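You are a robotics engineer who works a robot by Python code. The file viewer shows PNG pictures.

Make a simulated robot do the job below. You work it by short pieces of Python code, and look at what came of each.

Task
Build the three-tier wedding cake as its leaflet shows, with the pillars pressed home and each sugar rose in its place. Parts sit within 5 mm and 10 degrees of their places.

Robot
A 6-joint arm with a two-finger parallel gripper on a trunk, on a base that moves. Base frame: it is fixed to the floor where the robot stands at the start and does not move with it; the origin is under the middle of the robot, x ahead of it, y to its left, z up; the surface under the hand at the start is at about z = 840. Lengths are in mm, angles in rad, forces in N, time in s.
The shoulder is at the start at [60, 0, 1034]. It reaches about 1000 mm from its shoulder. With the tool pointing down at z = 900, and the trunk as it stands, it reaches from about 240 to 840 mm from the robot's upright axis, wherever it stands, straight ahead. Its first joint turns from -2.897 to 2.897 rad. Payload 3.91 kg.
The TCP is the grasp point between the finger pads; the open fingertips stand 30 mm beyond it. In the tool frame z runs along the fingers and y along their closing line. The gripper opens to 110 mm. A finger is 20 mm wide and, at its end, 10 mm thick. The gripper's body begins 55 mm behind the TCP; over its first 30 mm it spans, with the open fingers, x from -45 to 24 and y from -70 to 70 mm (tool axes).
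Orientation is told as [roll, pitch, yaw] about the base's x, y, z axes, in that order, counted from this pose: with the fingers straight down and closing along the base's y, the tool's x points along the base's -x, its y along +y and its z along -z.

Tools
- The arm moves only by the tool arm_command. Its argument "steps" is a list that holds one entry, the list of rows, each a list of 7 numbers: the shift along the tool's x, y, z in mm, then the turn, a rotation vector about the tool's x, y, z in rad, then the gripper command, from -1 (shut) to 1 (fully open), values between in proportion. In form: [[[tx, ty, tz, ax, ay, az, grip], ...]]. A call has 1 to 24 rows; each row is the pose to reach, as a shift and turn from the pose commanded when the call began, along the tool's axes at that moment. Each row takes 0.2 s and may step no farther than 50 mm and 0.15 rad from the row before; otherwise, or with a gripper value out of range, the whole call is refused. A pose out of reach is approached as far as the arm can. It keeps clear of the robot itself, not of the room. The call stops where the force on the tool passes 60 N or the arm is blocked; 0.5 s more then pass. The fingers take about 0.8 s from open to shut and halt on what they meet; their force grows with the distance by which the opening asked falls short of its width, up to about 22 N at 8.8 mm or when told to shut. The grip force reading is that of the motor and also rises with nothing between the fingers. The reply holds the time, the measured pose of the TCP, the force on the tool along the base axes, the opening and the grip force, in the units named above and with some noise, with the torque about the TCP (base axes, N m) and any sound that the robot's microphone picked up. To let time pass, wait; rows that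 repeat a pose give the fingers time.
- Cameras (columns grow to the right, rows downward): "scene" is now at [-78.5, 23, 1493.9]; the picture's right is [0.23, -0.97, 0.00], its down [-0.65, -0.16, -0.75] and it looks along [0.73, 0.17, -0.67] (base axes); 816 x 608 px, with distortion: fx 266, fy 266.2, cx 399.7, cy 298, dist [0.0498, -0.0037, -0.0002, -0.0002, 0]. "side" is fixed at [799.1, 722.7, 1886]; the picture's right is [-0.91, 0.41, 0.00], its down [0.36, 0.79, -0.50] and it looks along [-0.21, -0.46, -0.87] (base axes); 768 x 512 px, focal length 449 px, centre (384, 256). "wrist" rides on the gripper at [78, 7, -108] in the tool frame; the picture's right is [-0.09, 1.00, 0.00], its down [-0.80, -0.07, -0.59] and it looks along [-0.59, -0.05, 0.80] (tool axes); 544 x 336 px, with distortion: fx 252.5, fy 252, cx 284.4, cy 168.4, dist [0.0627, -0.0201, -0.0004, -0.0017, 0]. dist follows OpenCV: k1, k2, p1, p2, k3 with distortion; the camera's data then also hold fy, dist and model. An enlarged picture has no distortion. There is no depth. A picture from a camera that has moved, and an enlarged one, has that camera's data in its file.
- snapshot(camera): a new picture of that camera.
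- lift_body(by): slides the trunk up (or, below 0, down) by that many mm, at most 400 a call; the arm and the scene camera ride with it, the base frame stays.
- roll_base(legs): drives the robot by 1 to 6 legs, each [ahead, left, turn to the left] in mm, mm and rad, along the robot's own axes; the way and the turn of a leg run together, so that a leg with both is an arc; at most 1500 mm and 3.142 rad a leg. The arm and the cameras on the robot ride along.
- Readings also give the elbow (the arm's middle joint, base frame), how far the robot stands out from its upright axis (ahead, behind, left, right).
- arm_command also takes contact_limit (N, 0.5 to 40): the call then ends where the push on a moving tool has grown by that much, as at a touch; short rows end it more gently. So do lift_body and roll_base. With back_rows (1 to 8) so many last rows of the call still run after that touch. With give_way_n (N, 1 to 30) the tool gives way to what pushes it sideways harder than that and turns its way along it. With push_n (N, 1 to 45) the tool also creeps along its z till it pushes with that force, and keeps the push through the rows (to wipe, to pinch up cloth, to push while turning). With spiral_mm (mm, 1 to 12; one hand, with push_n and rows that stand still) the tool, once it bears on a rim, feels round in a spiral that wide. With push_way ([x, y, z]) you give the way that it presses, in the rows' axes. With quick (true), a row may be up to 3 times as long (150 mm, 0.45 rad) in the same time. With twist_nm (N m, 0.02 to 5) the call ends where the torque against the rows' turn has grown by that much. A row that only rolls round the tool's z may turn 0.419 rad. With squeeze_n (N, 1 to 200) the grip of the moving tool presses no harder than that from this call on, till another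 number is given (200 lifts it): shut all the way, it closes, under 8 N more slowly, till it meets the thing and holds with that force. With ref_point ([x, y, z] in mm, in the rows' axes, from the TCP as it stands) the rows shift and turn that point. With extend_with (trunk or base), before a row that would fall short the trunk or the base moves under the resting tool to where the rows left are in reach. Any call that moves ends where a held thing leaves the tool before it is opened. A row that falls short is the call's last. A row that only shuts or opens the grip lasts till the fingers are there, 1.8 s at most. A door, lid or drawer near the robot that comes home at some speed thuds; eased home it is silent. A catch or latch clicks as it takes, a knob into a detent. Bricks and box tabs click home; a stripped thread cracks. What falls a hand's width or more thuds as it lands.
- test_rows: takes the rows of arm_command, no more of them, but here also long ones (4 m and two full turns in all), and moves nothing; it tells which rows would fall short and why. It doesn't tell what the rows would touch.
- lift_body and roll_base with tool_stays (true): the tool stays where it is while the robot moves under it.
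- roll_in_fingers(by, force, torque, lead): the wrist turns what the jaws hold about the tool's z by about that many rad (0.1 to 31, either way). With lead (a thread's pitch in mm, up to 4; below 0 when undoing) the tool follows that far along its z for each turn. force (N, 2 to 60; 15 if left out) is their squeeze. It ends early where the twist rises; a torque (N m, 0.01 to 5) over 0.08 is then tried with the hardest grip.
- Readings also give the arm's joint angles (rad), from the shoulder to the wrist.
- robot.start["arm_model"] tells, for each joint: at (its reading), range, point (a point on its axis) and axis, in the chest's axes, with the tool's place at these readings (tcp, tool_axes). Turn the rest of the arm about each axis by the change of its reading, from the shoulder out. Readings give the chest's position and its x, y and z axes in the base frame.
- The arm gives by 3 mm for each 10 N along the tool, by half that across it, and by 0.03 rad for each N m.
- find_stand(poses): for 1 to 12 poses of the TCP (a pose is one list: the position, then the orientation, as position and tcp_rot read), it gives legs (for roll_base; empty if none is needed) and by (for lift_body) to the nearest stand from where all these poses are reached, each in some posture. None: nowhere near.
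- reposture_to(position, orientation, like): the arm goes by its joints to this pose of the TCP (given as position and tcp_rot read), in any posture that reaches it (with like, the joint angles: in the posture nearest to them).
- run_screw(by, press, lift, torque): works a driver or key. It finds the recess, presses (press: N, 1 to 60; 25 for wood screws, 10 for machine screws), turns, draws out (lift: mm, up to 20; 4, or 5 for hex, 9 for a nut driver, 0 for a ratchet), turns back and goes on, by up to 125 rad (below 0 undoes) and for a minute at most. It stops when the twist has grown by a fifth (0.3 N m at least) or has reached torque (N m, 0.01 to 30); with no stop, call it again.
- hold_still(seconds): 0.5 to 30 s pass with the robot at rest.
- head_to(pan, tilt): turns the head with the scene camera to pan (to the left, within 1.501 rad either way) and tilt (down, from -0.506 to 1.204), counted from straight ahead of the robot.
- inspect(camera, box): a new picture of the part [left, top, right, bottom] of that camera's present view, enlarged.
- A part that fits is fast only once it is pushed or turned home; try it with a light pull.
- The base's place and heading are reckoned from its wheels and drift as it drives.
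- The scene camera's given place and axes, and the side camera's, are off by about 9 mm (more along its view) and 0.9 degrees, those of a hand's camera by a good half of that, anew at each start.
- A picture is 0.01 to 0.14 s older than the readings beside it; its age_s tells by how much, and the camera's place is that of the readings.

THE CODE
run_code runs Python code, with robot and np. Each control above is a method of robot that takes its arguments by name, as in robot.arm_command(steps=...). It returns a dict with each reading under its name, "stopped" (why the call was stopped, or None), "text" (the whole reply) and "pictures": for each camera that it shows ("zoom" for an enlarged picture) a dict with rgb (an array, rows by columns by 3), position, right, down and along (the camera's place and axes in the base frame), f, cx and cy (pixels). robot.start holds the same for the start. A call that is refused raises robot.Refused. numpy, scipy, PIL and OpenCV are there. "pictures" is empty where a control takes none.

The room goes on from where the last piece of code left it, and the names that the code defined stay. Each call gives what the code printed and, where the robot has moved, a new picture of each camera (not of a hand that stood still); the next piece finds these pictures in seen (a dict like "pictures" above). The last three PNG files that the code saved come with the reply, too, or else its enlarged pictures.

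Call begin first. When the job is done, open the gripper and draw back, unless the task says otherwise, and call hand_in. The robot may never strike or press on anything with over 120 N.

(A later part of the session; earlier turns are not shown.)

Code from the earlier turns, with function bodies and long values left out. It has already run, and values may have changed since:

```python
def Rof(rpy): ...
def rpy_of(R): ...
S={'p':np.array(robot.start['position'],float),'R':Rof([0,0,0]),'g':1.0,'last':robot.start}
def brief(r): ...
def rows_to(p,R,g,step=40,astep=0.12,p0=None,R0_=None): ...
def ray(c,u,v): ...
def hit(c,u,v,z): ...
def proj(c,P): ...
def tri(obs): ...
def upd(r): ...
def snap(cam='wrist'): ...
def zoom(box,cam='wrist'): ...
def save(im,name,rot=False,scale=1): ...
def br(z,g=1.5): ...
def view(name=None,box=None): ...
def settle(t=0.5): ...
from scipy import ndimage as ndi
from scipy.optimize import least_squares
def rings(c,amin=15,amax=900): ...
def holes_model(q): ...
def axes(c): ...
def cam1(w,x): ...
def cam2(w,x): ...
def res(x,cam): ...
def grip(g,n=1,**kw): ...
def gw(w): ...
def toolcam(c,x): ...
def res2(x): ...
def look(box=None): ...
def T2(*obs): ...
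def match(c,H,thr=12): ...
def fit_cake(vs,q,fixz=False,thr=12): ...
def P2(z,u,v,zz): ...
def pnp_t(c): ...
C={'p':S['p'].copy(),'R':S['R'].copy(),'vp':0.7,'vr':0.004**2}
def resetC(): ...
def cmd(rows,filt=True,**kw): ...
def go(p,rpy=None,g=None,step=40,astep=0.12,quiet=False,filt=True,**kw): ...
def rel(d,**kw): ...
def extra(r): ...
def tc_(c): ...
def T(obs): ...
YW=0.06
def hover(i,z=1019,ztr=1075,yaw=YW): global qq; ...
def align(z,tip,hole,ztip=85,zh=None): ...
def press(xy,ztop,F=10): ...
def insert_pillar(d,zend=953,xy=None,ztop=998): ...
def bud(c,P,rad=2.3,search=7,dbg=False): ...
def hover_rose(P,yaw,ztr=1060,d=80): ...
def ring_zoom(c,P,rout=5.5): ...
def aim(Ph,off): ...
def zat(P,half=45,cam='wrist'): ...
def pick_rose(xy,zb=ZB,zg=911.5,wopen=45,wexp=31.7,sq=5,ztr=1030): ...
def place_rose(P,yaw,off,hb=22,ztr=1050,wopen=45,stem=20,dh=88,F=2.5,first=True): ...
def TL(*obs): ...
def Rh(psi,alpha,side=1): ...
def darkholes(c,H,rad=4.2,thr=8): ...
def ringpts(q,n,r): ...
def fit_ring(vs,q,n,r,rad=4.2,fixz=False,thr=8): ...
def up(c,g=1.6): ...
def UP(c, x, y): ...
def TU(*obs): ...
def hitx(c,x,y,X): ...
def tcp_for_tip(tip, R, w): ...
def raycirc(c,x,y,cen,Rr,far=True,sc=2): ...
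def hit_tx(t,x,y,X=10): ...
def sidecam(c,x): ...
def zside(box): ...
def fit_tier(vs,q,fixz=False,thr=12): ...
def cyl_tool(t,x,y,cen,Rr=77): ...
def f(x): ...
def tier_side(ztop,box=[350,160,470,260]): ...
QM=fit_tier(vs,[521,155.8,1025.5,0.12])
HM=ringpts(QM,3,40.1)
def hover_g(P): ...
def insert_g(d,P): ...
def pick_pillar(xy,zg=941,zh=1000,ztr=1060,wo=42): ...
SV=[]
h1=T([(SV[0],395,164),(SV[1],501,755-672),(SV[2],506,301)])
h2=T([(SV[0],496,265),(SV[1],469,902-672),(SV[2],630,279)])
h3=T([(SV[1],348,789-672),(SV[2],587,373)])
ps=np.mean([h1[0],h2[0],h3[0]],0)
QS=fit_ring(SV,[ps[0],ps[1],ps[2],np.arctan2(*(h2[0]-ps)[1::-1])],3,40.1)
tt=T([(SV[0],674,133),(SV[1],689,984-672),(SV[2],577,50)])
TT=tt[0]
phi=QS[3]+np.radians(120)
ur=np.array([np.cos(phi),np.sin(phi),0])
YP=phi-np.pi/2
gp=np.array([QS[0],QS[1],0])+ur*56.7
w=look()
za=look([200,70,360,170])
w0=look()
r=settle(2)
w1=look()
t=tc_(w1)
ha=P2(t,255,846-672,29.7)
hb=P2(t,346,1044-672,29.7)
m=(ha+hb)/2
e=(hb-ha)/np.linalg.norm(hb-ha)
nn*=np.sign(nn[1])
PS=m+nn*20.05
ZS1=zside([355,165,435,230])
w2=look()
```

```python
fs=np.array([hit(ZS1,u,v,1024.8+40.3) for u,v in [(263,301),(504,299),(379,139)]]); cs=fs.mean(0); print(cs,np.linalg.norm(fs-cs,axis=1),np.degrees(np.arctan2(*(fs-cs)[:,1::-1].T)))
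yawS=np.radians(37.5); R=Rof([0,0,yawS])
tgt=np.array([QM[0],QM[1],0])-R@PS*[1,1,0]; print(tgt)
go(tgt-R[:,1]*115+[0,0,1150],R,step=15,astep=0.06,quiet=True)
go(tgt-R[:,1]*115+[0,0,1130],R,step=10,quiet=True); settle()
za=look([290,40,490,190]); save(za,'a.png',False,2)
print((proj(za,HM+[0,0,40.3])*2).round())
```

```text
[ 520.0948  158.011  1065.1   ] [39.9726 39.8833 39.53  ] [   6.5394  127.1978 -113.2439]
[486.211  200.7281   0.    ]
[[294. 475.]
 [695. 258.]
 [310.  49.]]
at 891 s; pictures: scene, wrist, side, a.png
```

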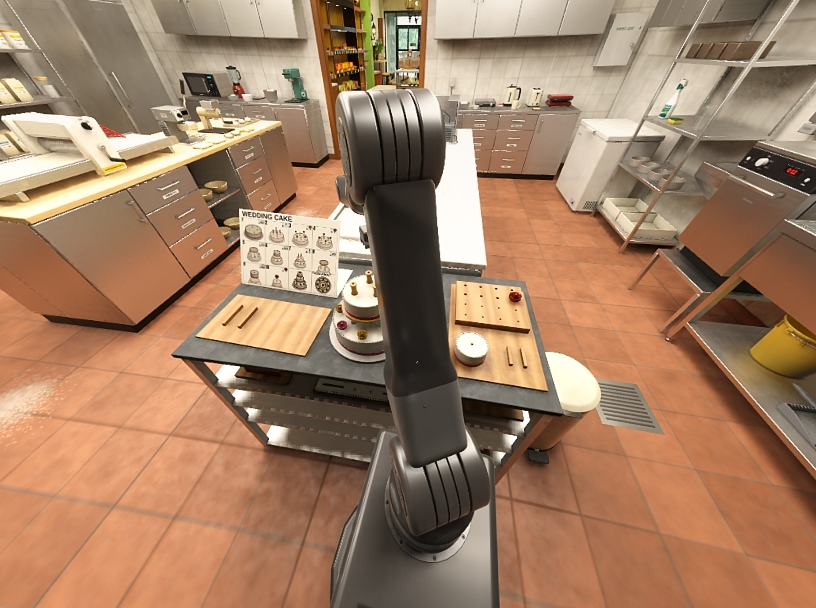

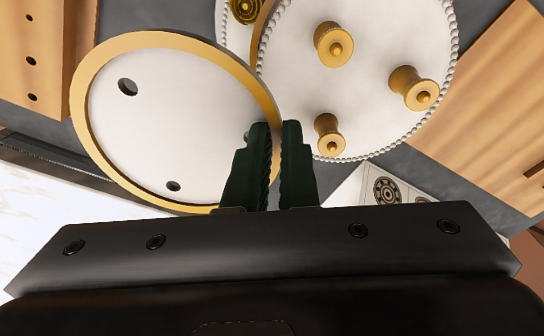

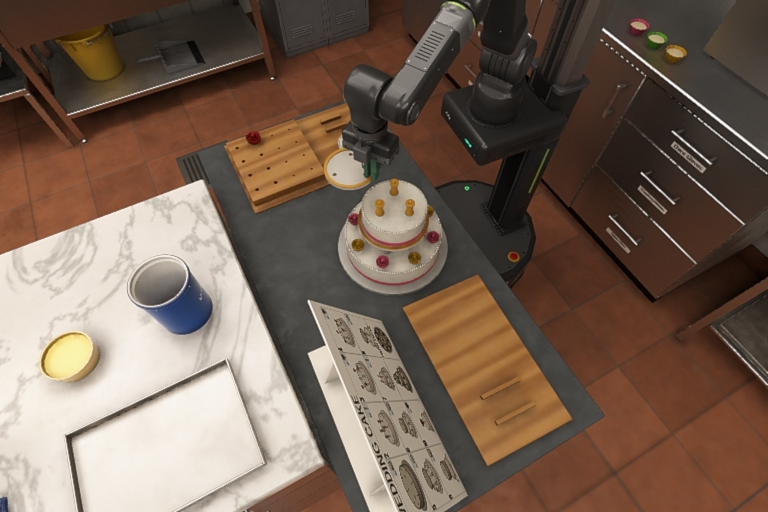

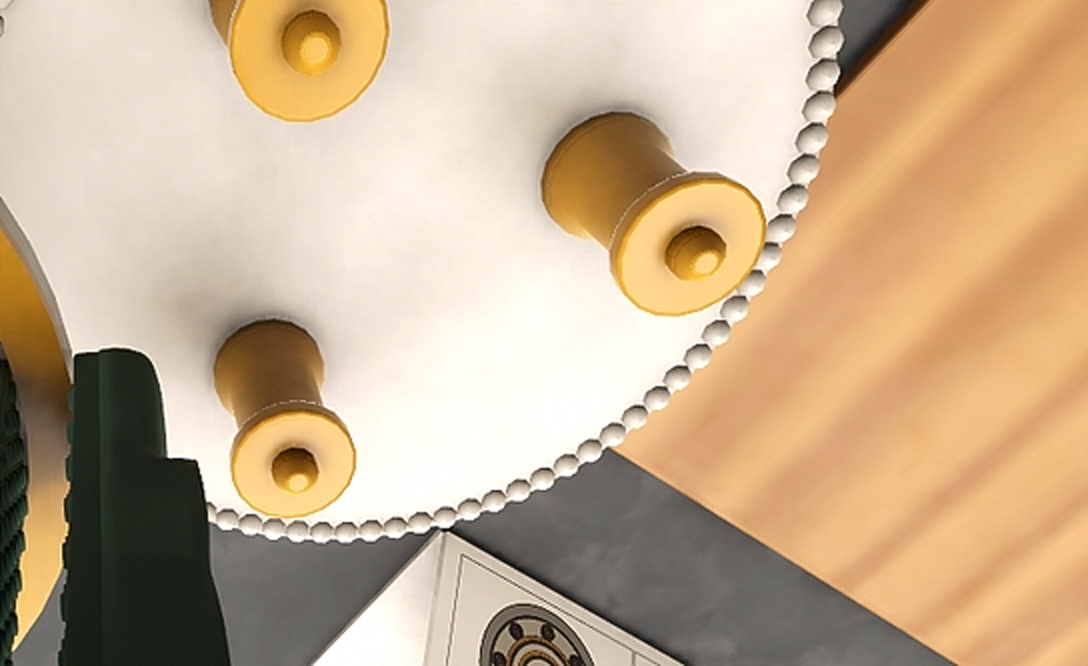

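```python
obs=np.array([(293,464),(693,246),(309,39)])/2-.25
def f(x): return np.r_[(proj(za,ringpts(x,3,40.1))-obs).ravel()]
s=least_squares(f,[520,156,1066,0.12]); print(s.x,s.fun.round(2),S['p']-C['p'])
QG=s.x.copy(); QG[:3]+=0.5*(C['p']-S['p']); print(QG,np.degrees(QG[3]))
yawS=QG[3]+np.radians(30.62); R=Rof([0,0,yawS])
tgt=np.array([QG[0],QG[1],0])-R@PS*[1,1,0]
go(tgt+[0,0,1130],R,step=12,quiet=True)
go(tgt+[0,0,QG[2]+35.7+8.5],step=4,contact_limit=2.5); settle()
zs=zside([355,165,435,230]); save(zs,'b.png')
za=look([100,50,260,210]); save(br(za,1.2),'a.png',False,2)
```

```text
[ 519.1191  155.5861 1063.6864    0.1225] [ 0.58  0.22 -0.35  0.28 -0.14 -0.43] [ 0.3662  0.3817 -0.5948]
[ 518.936   155.3953 1063.9838    0.1225] 7.0174886772348
t 894.7 pos [485.3, 200.0, 1108.0] rot [-0.004, -0.004, 0.653] F [0.1, -0.1, -0.7] T [0.01, 0.01, 0.02] w 6.8 gf 22.3 stop None
at 895 s; pictures: scene, wrist, side, b.png, a.png
```

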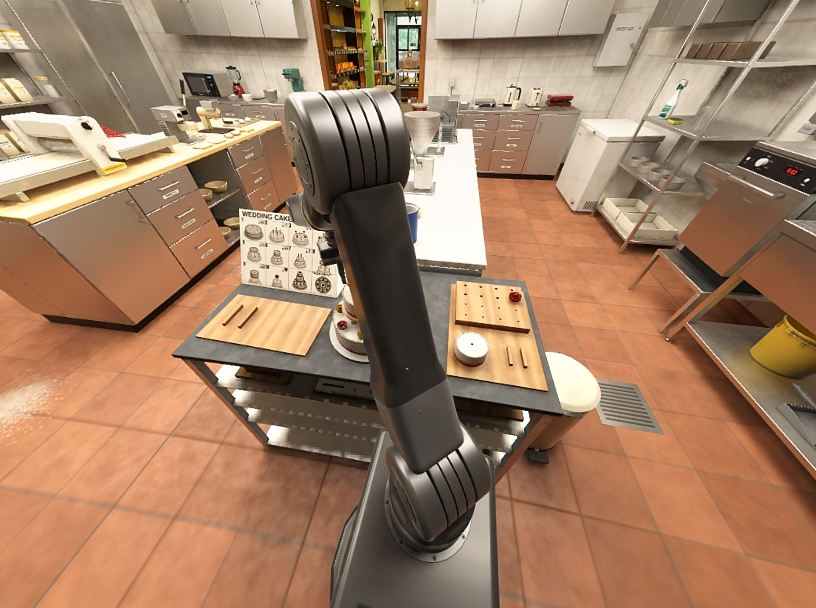

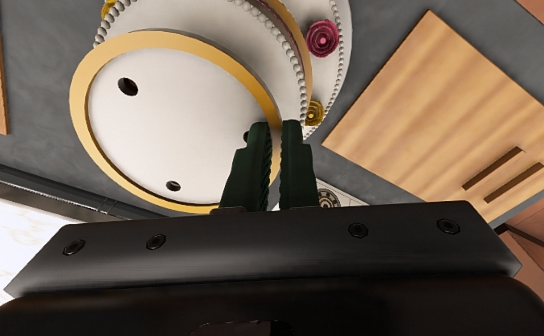

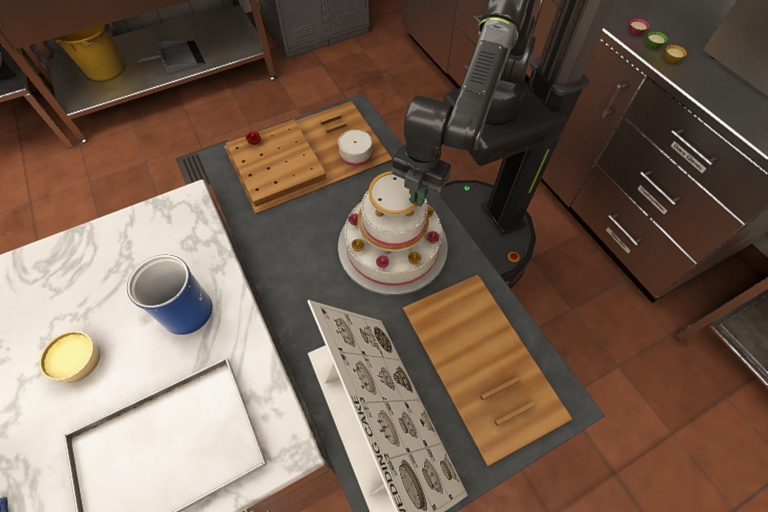

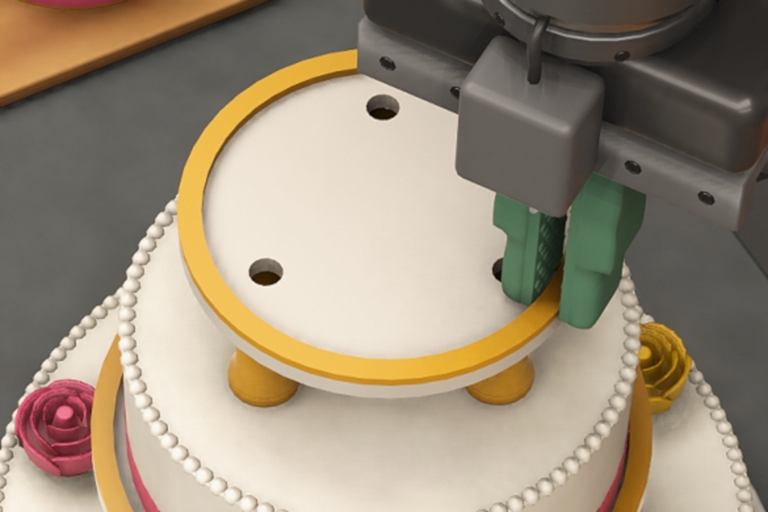

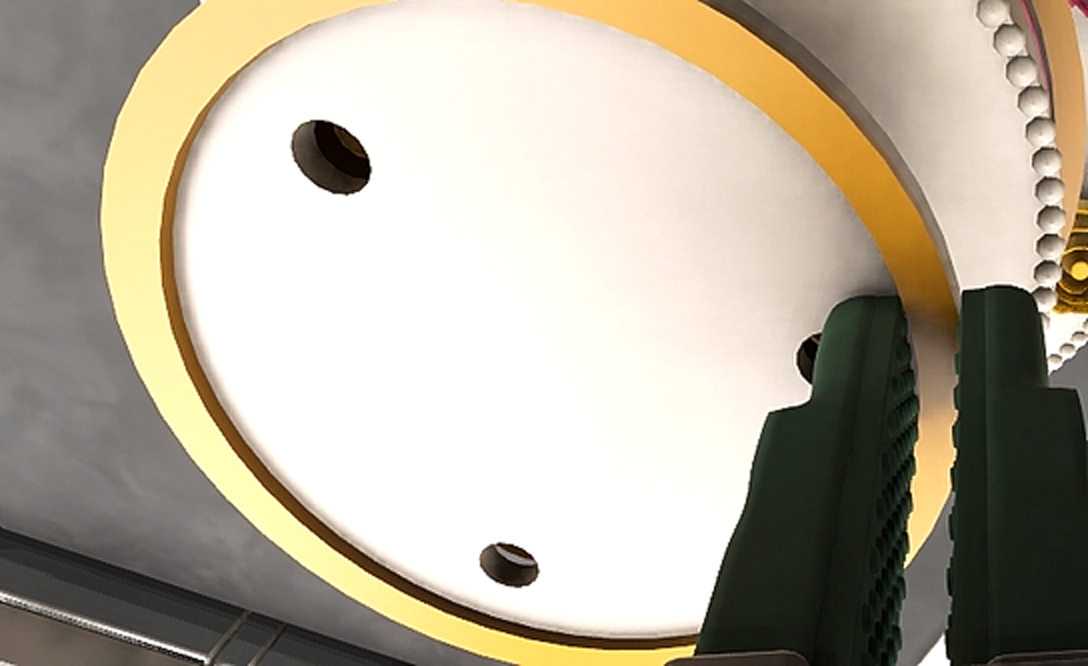

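```python
d=np.mean([fs[0]-hit(zs,266,272,1065.1+14.3),fs[2]-hit(zs,382.5,107,1065.1+14.3)],0); print(d)
r=go(C['p']+[d[0]*0.8,d[1]*0.8,0],quiet=True)
r=go(C['p']+[0,0,-11],step=0.8,contact_limit=2.5); r=settle(1); brief(r); print(extra(r))
zs=zside([355,165,435,230]); save(zs,'b.png')
za=look([100,50,260,210]); save(br(za,1.2),'a.png',False,2)
```

```text
[  0.6727  -0.4737 -14.3   ]
t 899.1 pos [486.5, 201.2, 1099.6] rot [-0.004, -0.004, 0.653] F [-0.3, -0.5, -0.7] T [0.05, 0.01, -0.04] w 6.8 gf 22.1 stop stopped in row 14: the force on the tool changed by as much as was asked; the commanded pose now lies on the row's line, as far along as the tool got
["stopped in row 14: the force on the tool changed by as much as was asked; the commanded pose now lies on the row's line, as far along as the tool got"]
t 900.1 pos [486.5, 201.2, 1099.6] rot [-0.004, -0.004, 0.653] F [0.3, -0.9, 0.1] T [0.01, 0.04, 0.02] w 6.8 gf 21.9 stop None
['mean force: [-0.12, 0.23, 0.05]']
at 900 s; pictures: scene, wrist, side, b.png, a.png
```

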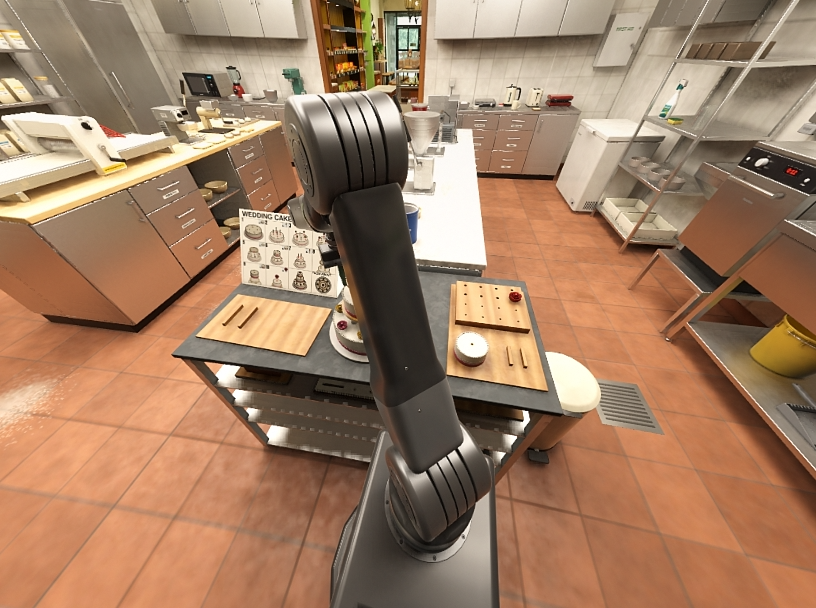

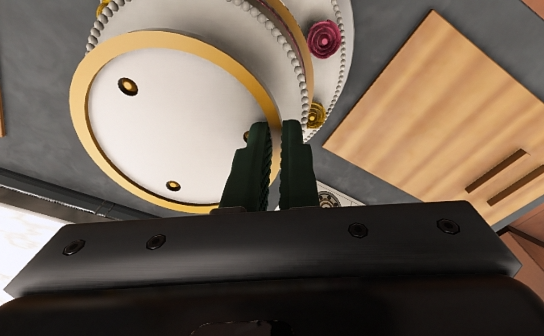

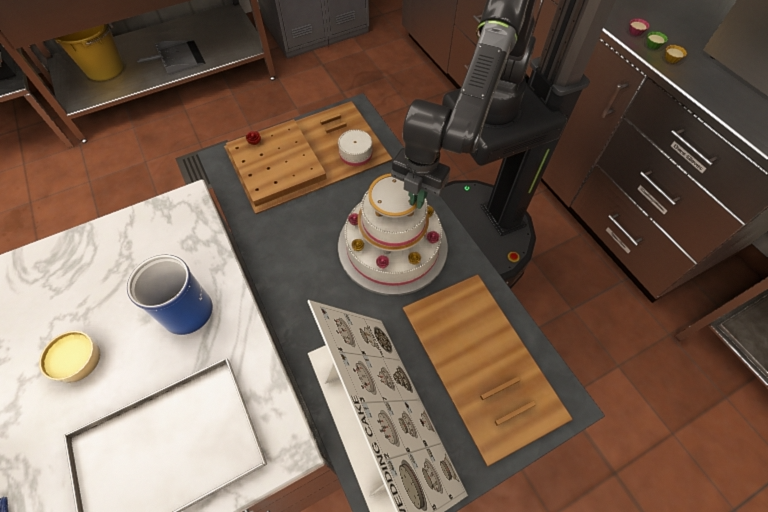

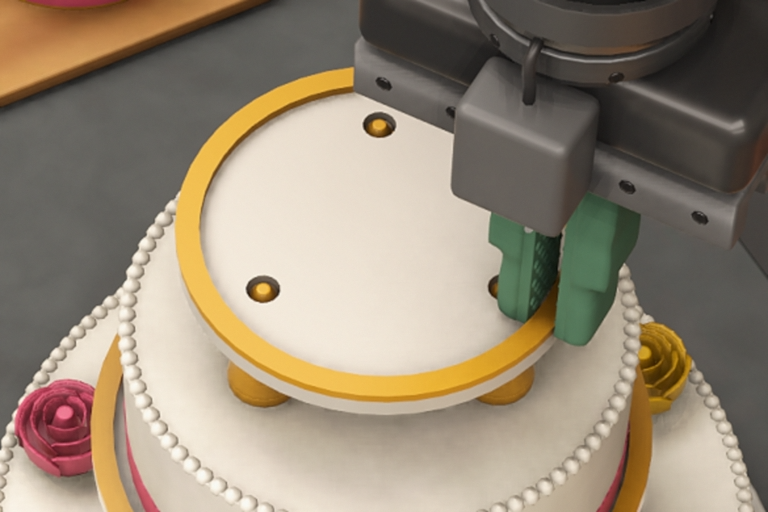

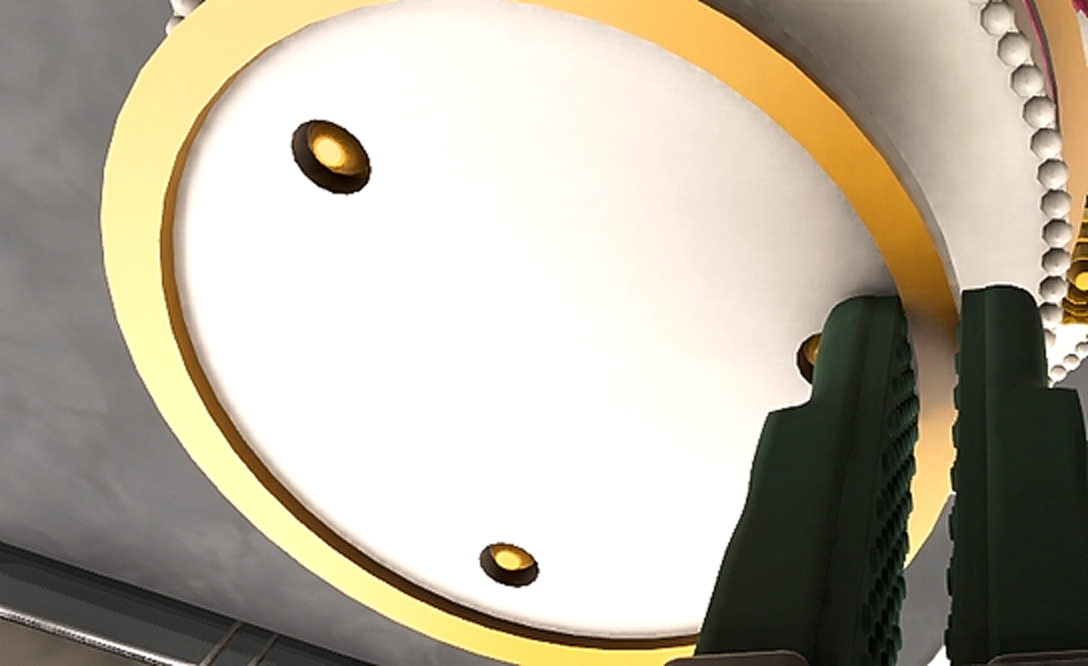

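```python
r=grip(gw(15)); print(extra(r)); rel([0,0,30],step=8,quiet=True)
def rimfit(c,q,Rout=60.5,zr=None):
    # outer edge of the gold rim, by radial search
    im=c['rgb'].astype(float); gold=(im[...,0]-im[...,2])/(im[...,0]+1)
    pts=[]
    for a in np.linspace(0,2*np.pi,72,endpoint=False):
        rs=np.arange(47,57,0.1); P=np.c_[q[0]+rs*np.cos(a),q[1]+rs*np.sin(a),np.full_like(rs,q[2])]
        uv=proj(c,P)
        if uv.min()<1 or uv[:,0].max()>im.shape[1]-2 or uv[:,1].max()>im.shape[0]-2: continue
        g=ndi.map_coordinates(gold,[uv[:,1],uv[:,0]],order=1)
        if g[:15].mean()<0.15 and g[-8:].mean()>0.4:
            i=np.argmax(g>0.33); pts.append(P[i])
    return np.array(pts)
go([515,155,1175],[0,0,0.06],1,quiet=True); settle()
za=look([190,20,370,170]); save(za,'a.png',False,2)
go([500,0,1175],quiet=True)
go([TT[0],TT[1],975],[0,0,0.06],1,quiet=True,filt=False); settle()
z=look([215,60,345,140]); u,v,rr=ring_zoom(z,TT); Ph=hit(z,u,v,TT[2]); print(Ph,rr,S['p'],C['p'])
print((proj(za,ringpts([QG[0],QG[1],QG[2]+5,QG[3]],3,40.1))*2).round())
```

```text
['mean force: [-0.06, 0.2, 0.04]']
[ 488.4372 -191.5777  897.7572] 3.3425840886840144 [ 486.7 -192.4  975.5] [ 487.9038 -191.3291  975.    ]
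[[568. 515.]
 [711. 195.]
 [331. 254.]]
at 909 s; pictures: scene, wrist, side, a.png
```

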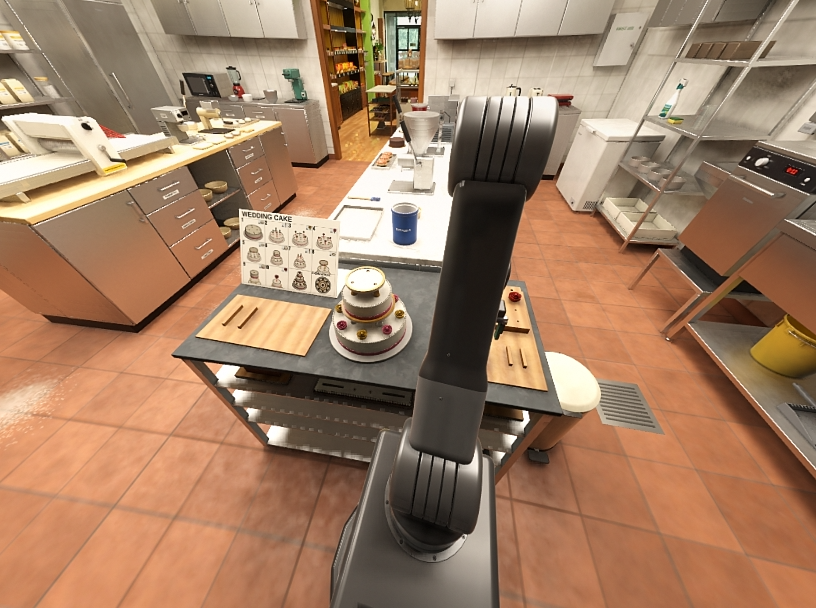

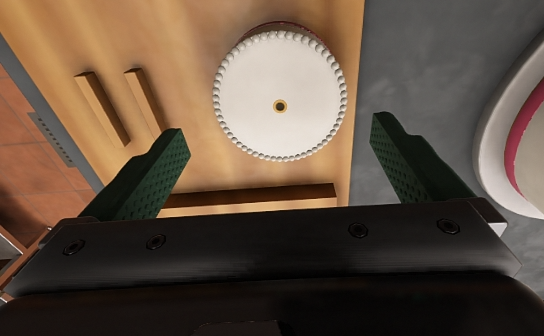

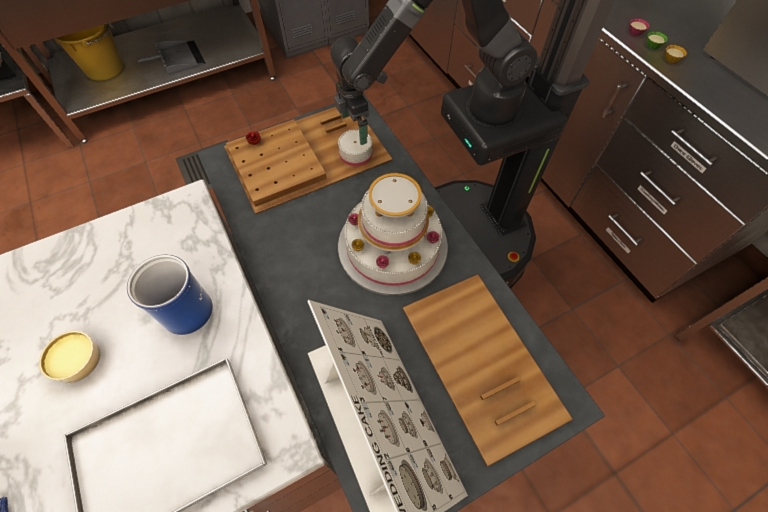

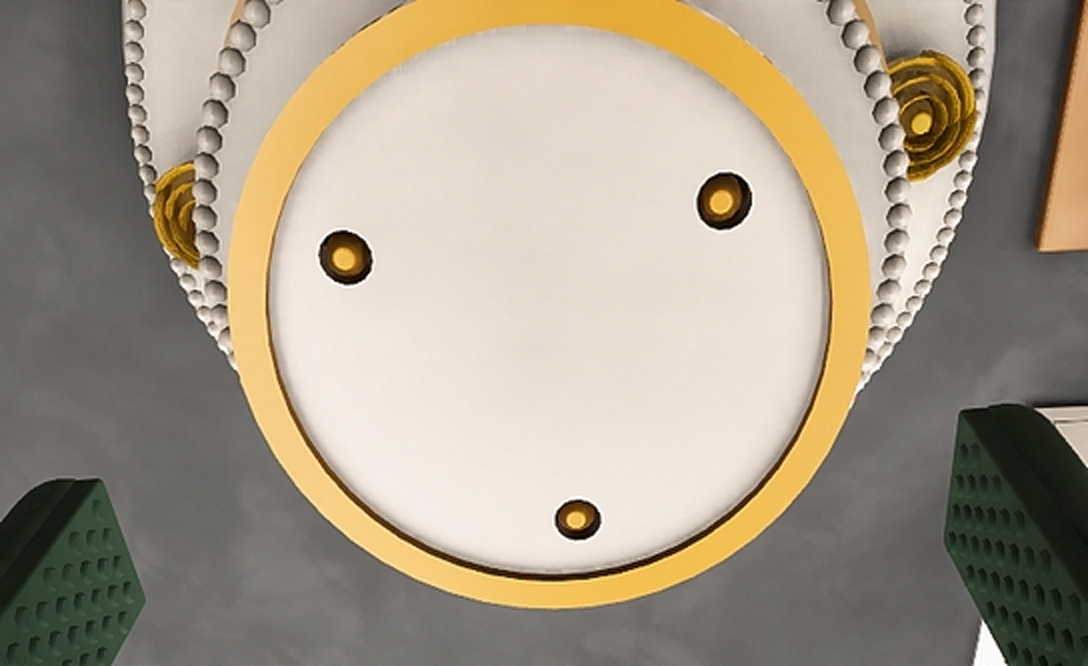

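```python
obs=np.array([(578,520),(724,201),(345,257)])/2-.25
s=least_squares(lambda x:(proj(za,ringpts(x,3,40.1))-obs).ravel(),[520,156,1070,0.12]); print(s.x,s.fun.round(2),za['p']); QP2=s.x.copy()
tg=Ph+0.6*(C['p']-S['p']); tg[2]=0
r=go(tg+[0,0,940],step=15,quiet=True); settle()
r=go(tg+[0,0,893],step=5,contact_limit=3); assert not r['stopped']
r=grip(-1,squeeze_n=12); r=settle(1); brief(r); print(extra(r))
zg=(S['p'][2]+C['p'][2])/2
r=rel([0,0,15],step=3,quiet=True); r=settle(2); brief(r); print(extra(r))
z=look([215,130,345,210]); save(z,'a.png',False,2)
dz=zg-TT[2]; u,v,rr=ring_zoom(z,S['p']+S['R']@[0,0,dz]); offT=hit(tc_(z),u,v,dz); print(offT,rr)
```

```text
[ 519.78    157.586  1069.1326    0.1171] [-0.2  -0.35  0.3   0.01 -0.14  0.3 ] [ 515.2  156.6 1174.4]
t 912.9 pos [488.2, -190.5, 894.9] rot [-0.001, 0.002, 0.061] F [-1.1, -0.1, -0.8] T [0.0, -0.02, 0.02] w 110.1 gf 0.0 stop None
t 915.1 pos [488.7, -190.4, 894.5] rot [-0.001, 0.004, 0.061] F [-0.3, 1.1, 0.0] T [0.02, 0.0, 0.01] w 100.0 gf 10.7 stop None
['mean force: [-0.09, 0.33, 0.13]']
t 918.4 pos [488.9, -190.3, 908.2] rot [0.001, 0.007, 0.061] F [-0.2, -0.7, -3.3] T [0.02, 0.0, 0.03] w 100.0 gf 10.3 stop None
['mean force: [0.11, -0.08, -2.63]']
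[ 0.937  -0.0398 -3.7611] 3.1648984615759708
at 918 s; pictures: scene, wrist, side, a.png
```

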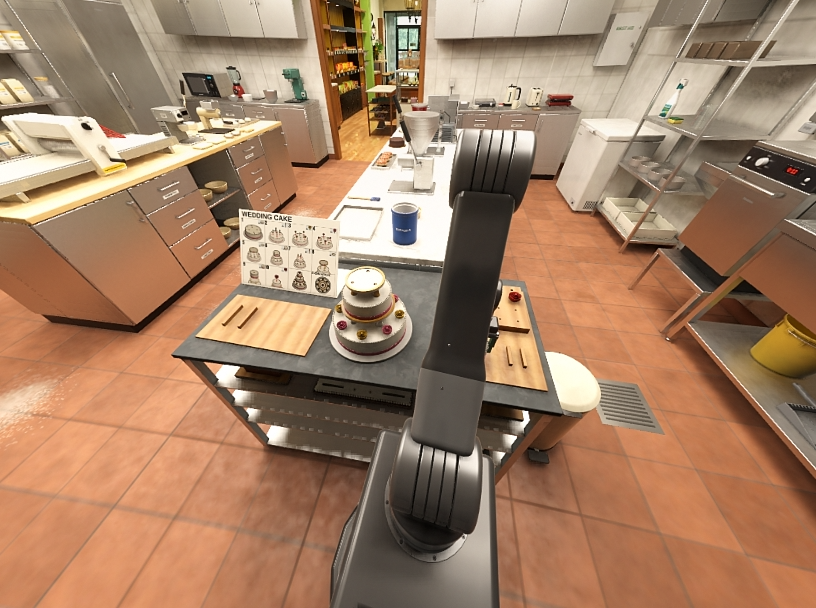

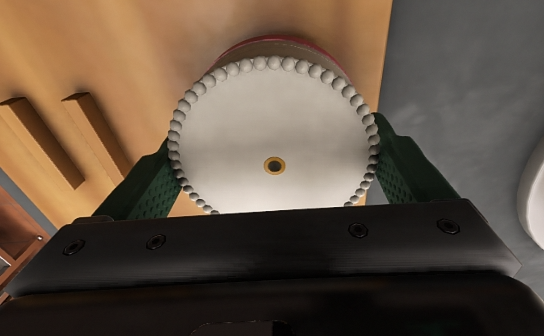

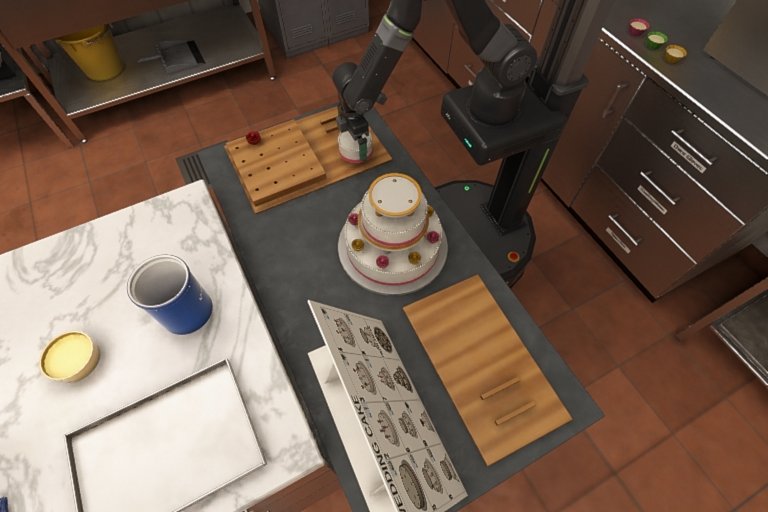

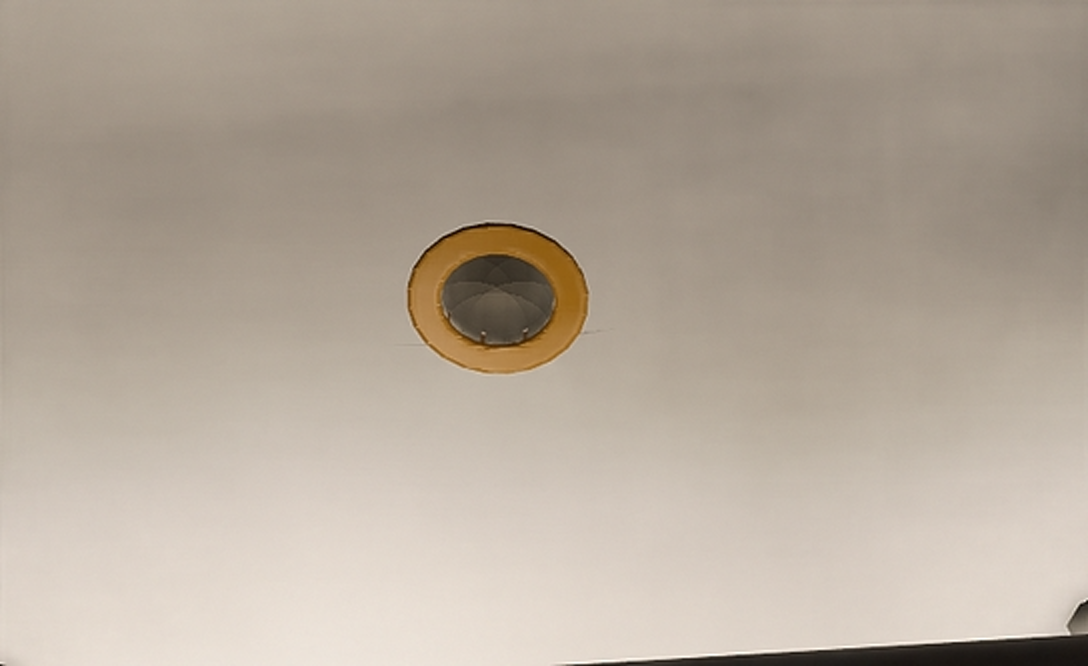

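```python
r=go([488.9,-190.5,1000],step=12,filt=False)
r=go([490,-170,1175],step=18,filt=False)
r=settle(); brief(r); print(extra(r))
```

```text
t 920.5 pos [490.0, -189.3, 999.1] rot [0.001, 0.007, 0.061] F [-0.2, -0.3, -3.3] T [0.0, 0.03, 0.0] w 100.0 gf 10.6 stop None
t 922.9 pos [490.3, -171.0, 1174.7] rot [0.0, 0.006, 0.061] F [0.0, -0.3, -2.2] T [-0.03, -0.04, -0.04] w 100.0 gf 10.5 stop None
t 923.4 pos [490.6, -171.0, 1174.2] rot [-0.001, 0.007, 0.062] F [-0.2, -0.3, -2.6] T [0.04, 0.0, 0.03] w 100.0 gf 10.3 stop None
['mean force: [0.04, 0.09, -2.91]']
at 923 s; pictures: scene, wrist, side
```

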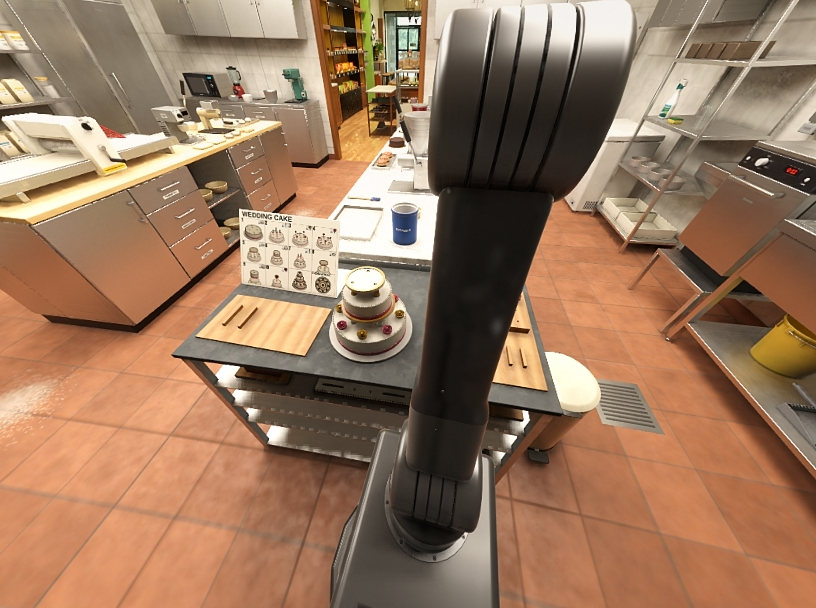

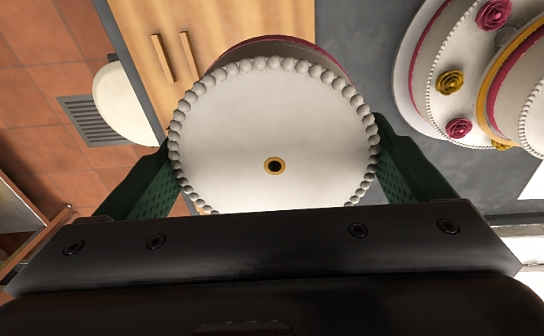

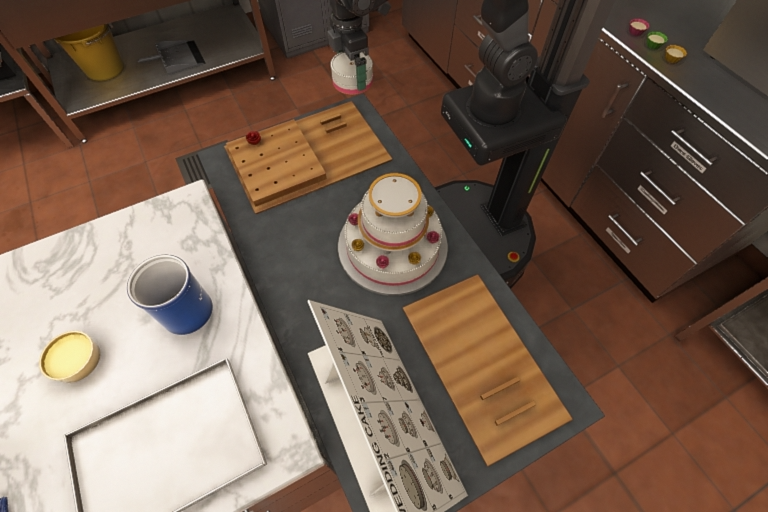

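```python
r=go([505,35,1175],[0,0,YW],step=18,filt=False); settle()
z=look([235,135,315,195]); Pt=S['p']+S['R']@np.array(offT); u,v,rr=ring_zoom(z,Pt); print(u,v,rr,hit(tc_(z),u,v,offT[2]),offT)
c=look(); print(proj(c,[519.6,156.5,1070]))
zp=look([345,0,544,170]); save(zp,'a.png')
```

```text
t 927.0 pos [504.4, 33.8, 1175.2] rot [-0.001, 0.007, 0.062] F [-0.8, 0.3, -2.8] T [0.02, 0.01, -0.03] w 100.0 gf 10.7 stop None
269.5033836543467 173.19312857886518 3.156332241496787 [ 0.8611 -0.0814 -3.7611] [ 0.937  -0.0398 -3.7611]
[[423.3713 105.2047]]
at 928 s; pictures: scene, wrist, side, a.png
```

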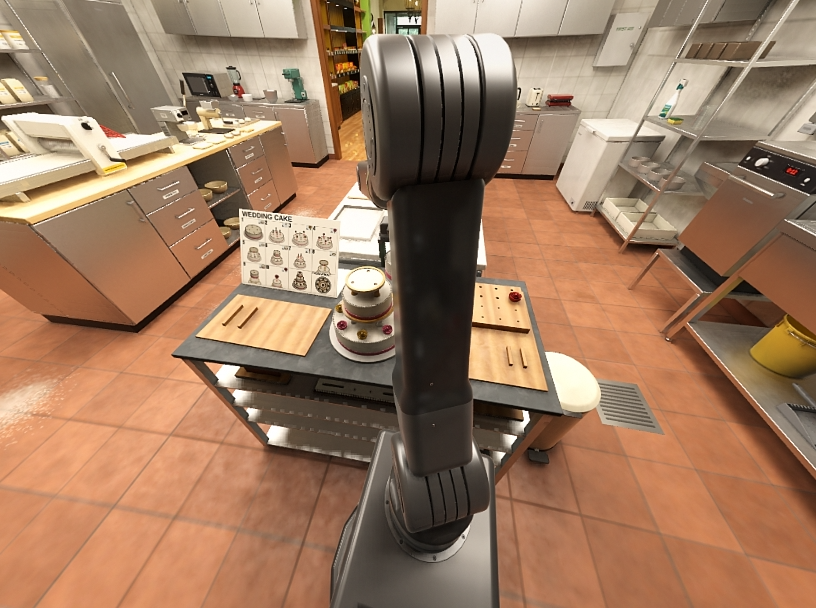

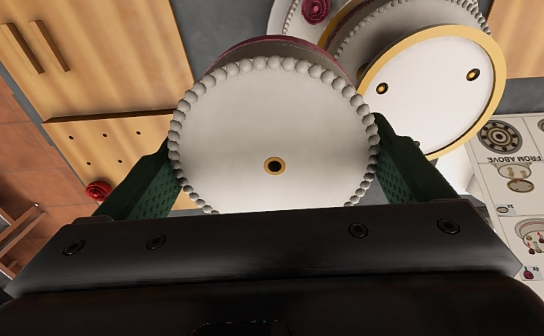

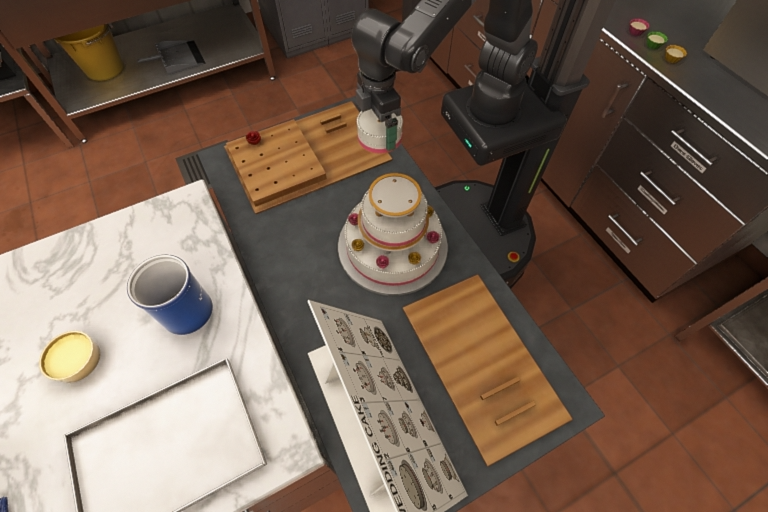

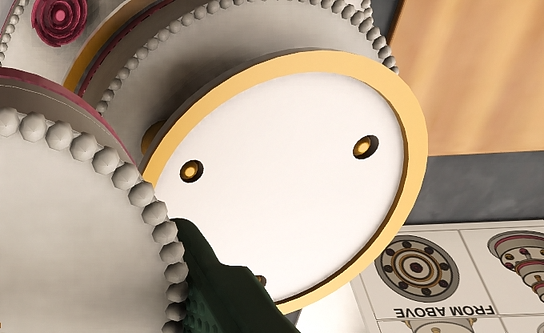

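```python
print(QP2,QG,zp['rgb'].shape)
for zz in [1069,1070,1071]:
    a=hit(zp,191.5,171,zz); b=hit(zp,365.5,147,zz)
    m=(a+b)/2; d=b-a; L=np.linalg.norm(d); n=np.array([d[1],-d[0],0])/L
    if n[0]<0:n=-n
    print(zz,a.round(1),b.round(1),round(L,1),(m+n*L/(2*np.sqrt(3))).round(1))
# rim outer pts
pts=[(428,140),(400,73),(330,51),(250,70),(190,112),(160,150),(408,210),(370,262),(310,302)]
for zz in [1072,1073,1074]:
    Q=np.array([hit(zp,u,v,zz) for u,v in pts])
    s=least_squares(lambda x:np.hypot(Q[:,0]-x[0],Q[:,1]-x[1])-x[2],[519,156,60]); print(zz,s.x.round(1),s.fun.round(1))
print(S['p'],C['p'])
```

```text
[ 519.78    157.586  1069.1326    0.1171] [ 518.936   155.3953 1063.9838    0.1225] (333, 544, 3)
1069 [ 504.1  118.8 1069. ] [ 495.9  187.9 1069. ] 69.6 [ 519.9  155.7 1069. ]
1070 [ 503.7  118.5 1070. ] [ 495.6  187.2 1070. ] 69.2 [ 519.5  155.2 1070. ]
1071 [ 503.4  118.1 1071. ] [ 495.2  186.5 1071. ] 68.9 [ 519.1  154.7 1071. ]
1072 [519.1 156.7  59.1] [-0.1  0.7 -0.  -0.1 -0.  -0.1 -0.9  0.3  0.3]
1073 [518.7 156.2  58.9] [-0.1  0.7 -0.  -0.1 -0.  -0.1 -0.9  0.3  0.3]
1074 [518.3 155.6  58.6] [-0.1  0.7 -0.  -0.1 -0.  -0.1 -0.9  0.3  0.3]
[ 504.7   33.3 1174.7] [ 505.   35. 1175.]
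at 928 s; pictures: none, as the robot has not moved
```

```python
r=go([520.5,156.2,1172],[0,0,YW],step=18,filt=False)
r=go([520.5,156.2,1128],step=8,filt=False,contact_limit=3)
ps=[];rs=[]
for i in range(4):
    r=settle(); ps.append(r['position']); rs.append(r['tcp_rot'])
print(np.mean(ps,0),np.mean(rs,0),extra(r))
zs=zside([355,140,435,220]); save(zs,'a.png')
zw=look([190,0,370,110]); save(zw,'b.png')
```

```text
t 929.4 pos [520.0, 157.2, 1170.5] rot [-0.003, 0.007, 0.062] F [0.2, 0.3, -1.9] T [-0.01, -0.01, 0.01] w 100.0 gf 10.5 stop None
t 931.6 pos [520.3, 156.3, 1128.1] rot [-0.001, 0.001, 0.062] F [0.4, -0.3, -2.8] T [0.03, -0.04, 0.0] w 100.0 gf 10.9 stop None
[ 520.075  156.5   1128.2  ] [-0.001  0.001  0.062] ['mean force: [-0.13, 0.06, -2.45]']
at 934 s; pictures: scene, wrist, side, a.png, b.png
```

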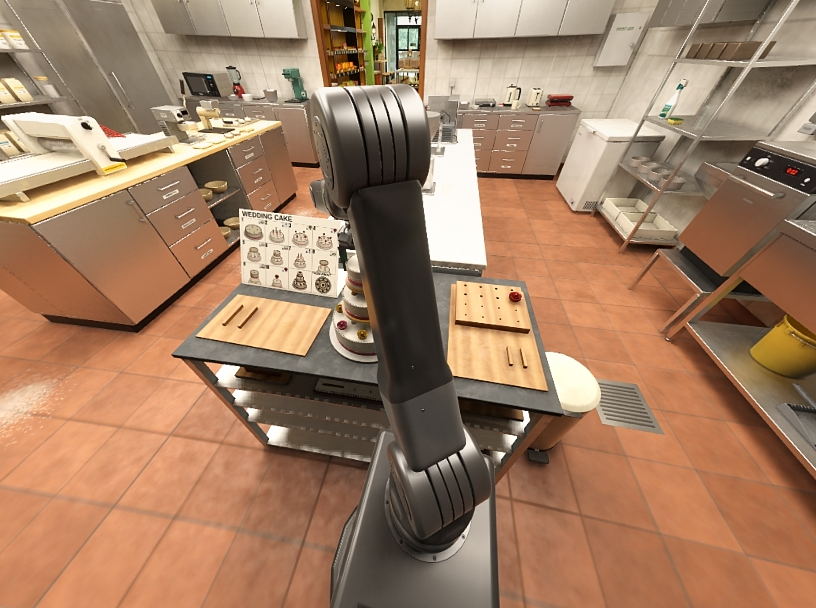

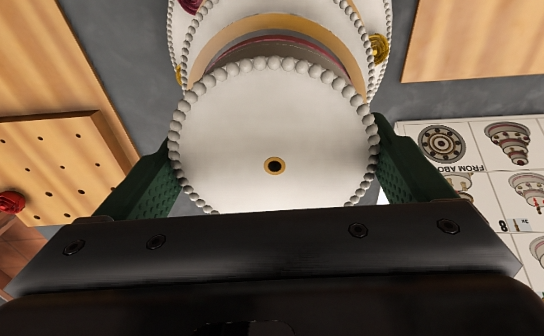

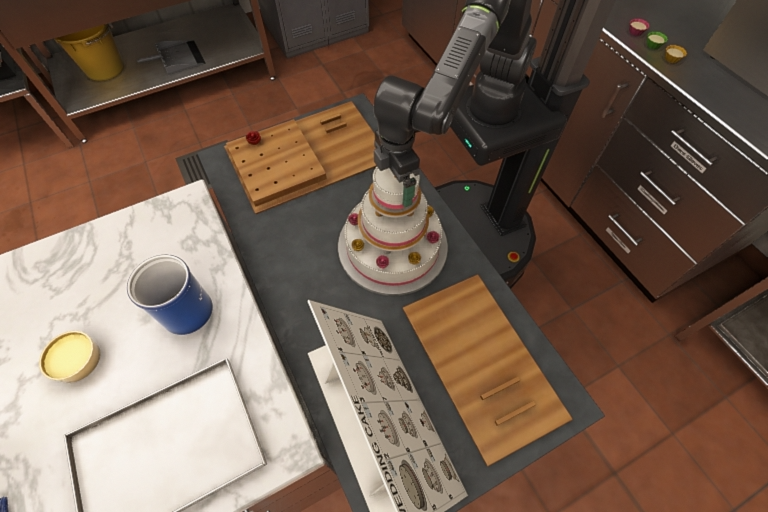

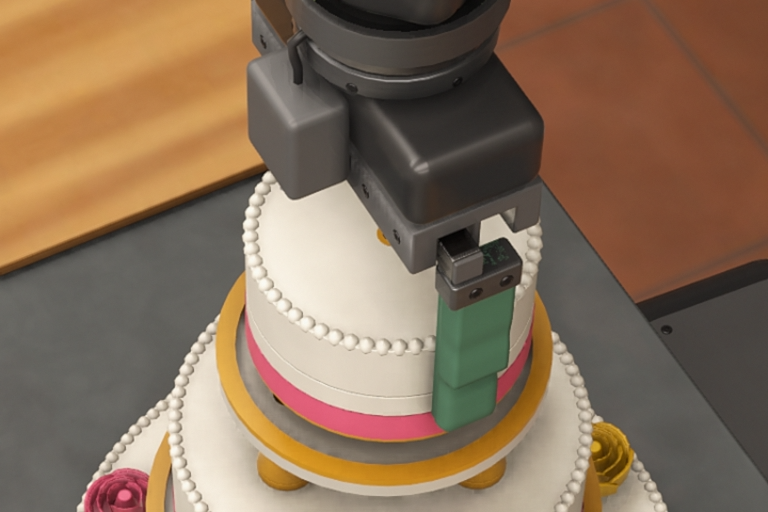

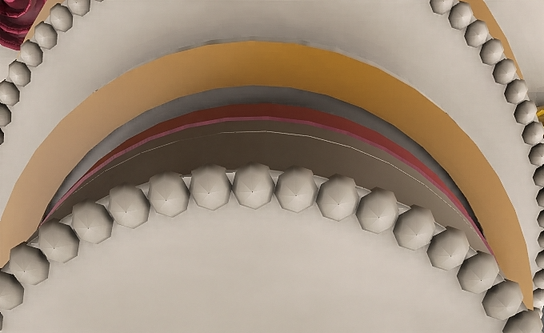

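```python
r=go([520.7,156.2,1121],step=3,filt=False,contact_limit=3)
for i in range(10):
    r=cmd([[0,0,1,0,0,0,-1]]*4,filt=False); mf=r.get('mean force',r['force']); print(r['position'],mf)
    if mf[2]>0.3: break
zs=zside([355,150,435,230]); save(zs,'a.png')
zw=look([190,0,370,110]); save(zw,'b.png')
```

```text
t 934.7 pos [519.5, 156.5, 1119.8] rot [-0.001, 0.001, 0.062] F [1.0, -0.3, -2.9] T [-0.02, -0.01, -0.03] w 100.0 gf 10.6 stop None
[518.6, 156.2, 1119.3] [-0.18, -0.01, -2.31]
[520.0, 155.5, 1116.4] [-0.07, -0.3, -2.72]
[521.3, 156.7, 1117.8] [-0.28, -0.02, -2.44]
[519.8, 157.1, 1116.2] [-0.24, 0.26, -2.38]
[520.5, 154.9, 1116.8] [0.08, 0.05, -2.69]
[520.1, 156.0, 1114.5] [0.78, 0.02, 0.12]
[520.2, 155.9, 1114.4] [0.34, 0.45, 2.34]
at 941 s; pictures: scene, wrist, side, a.png, b.png
```

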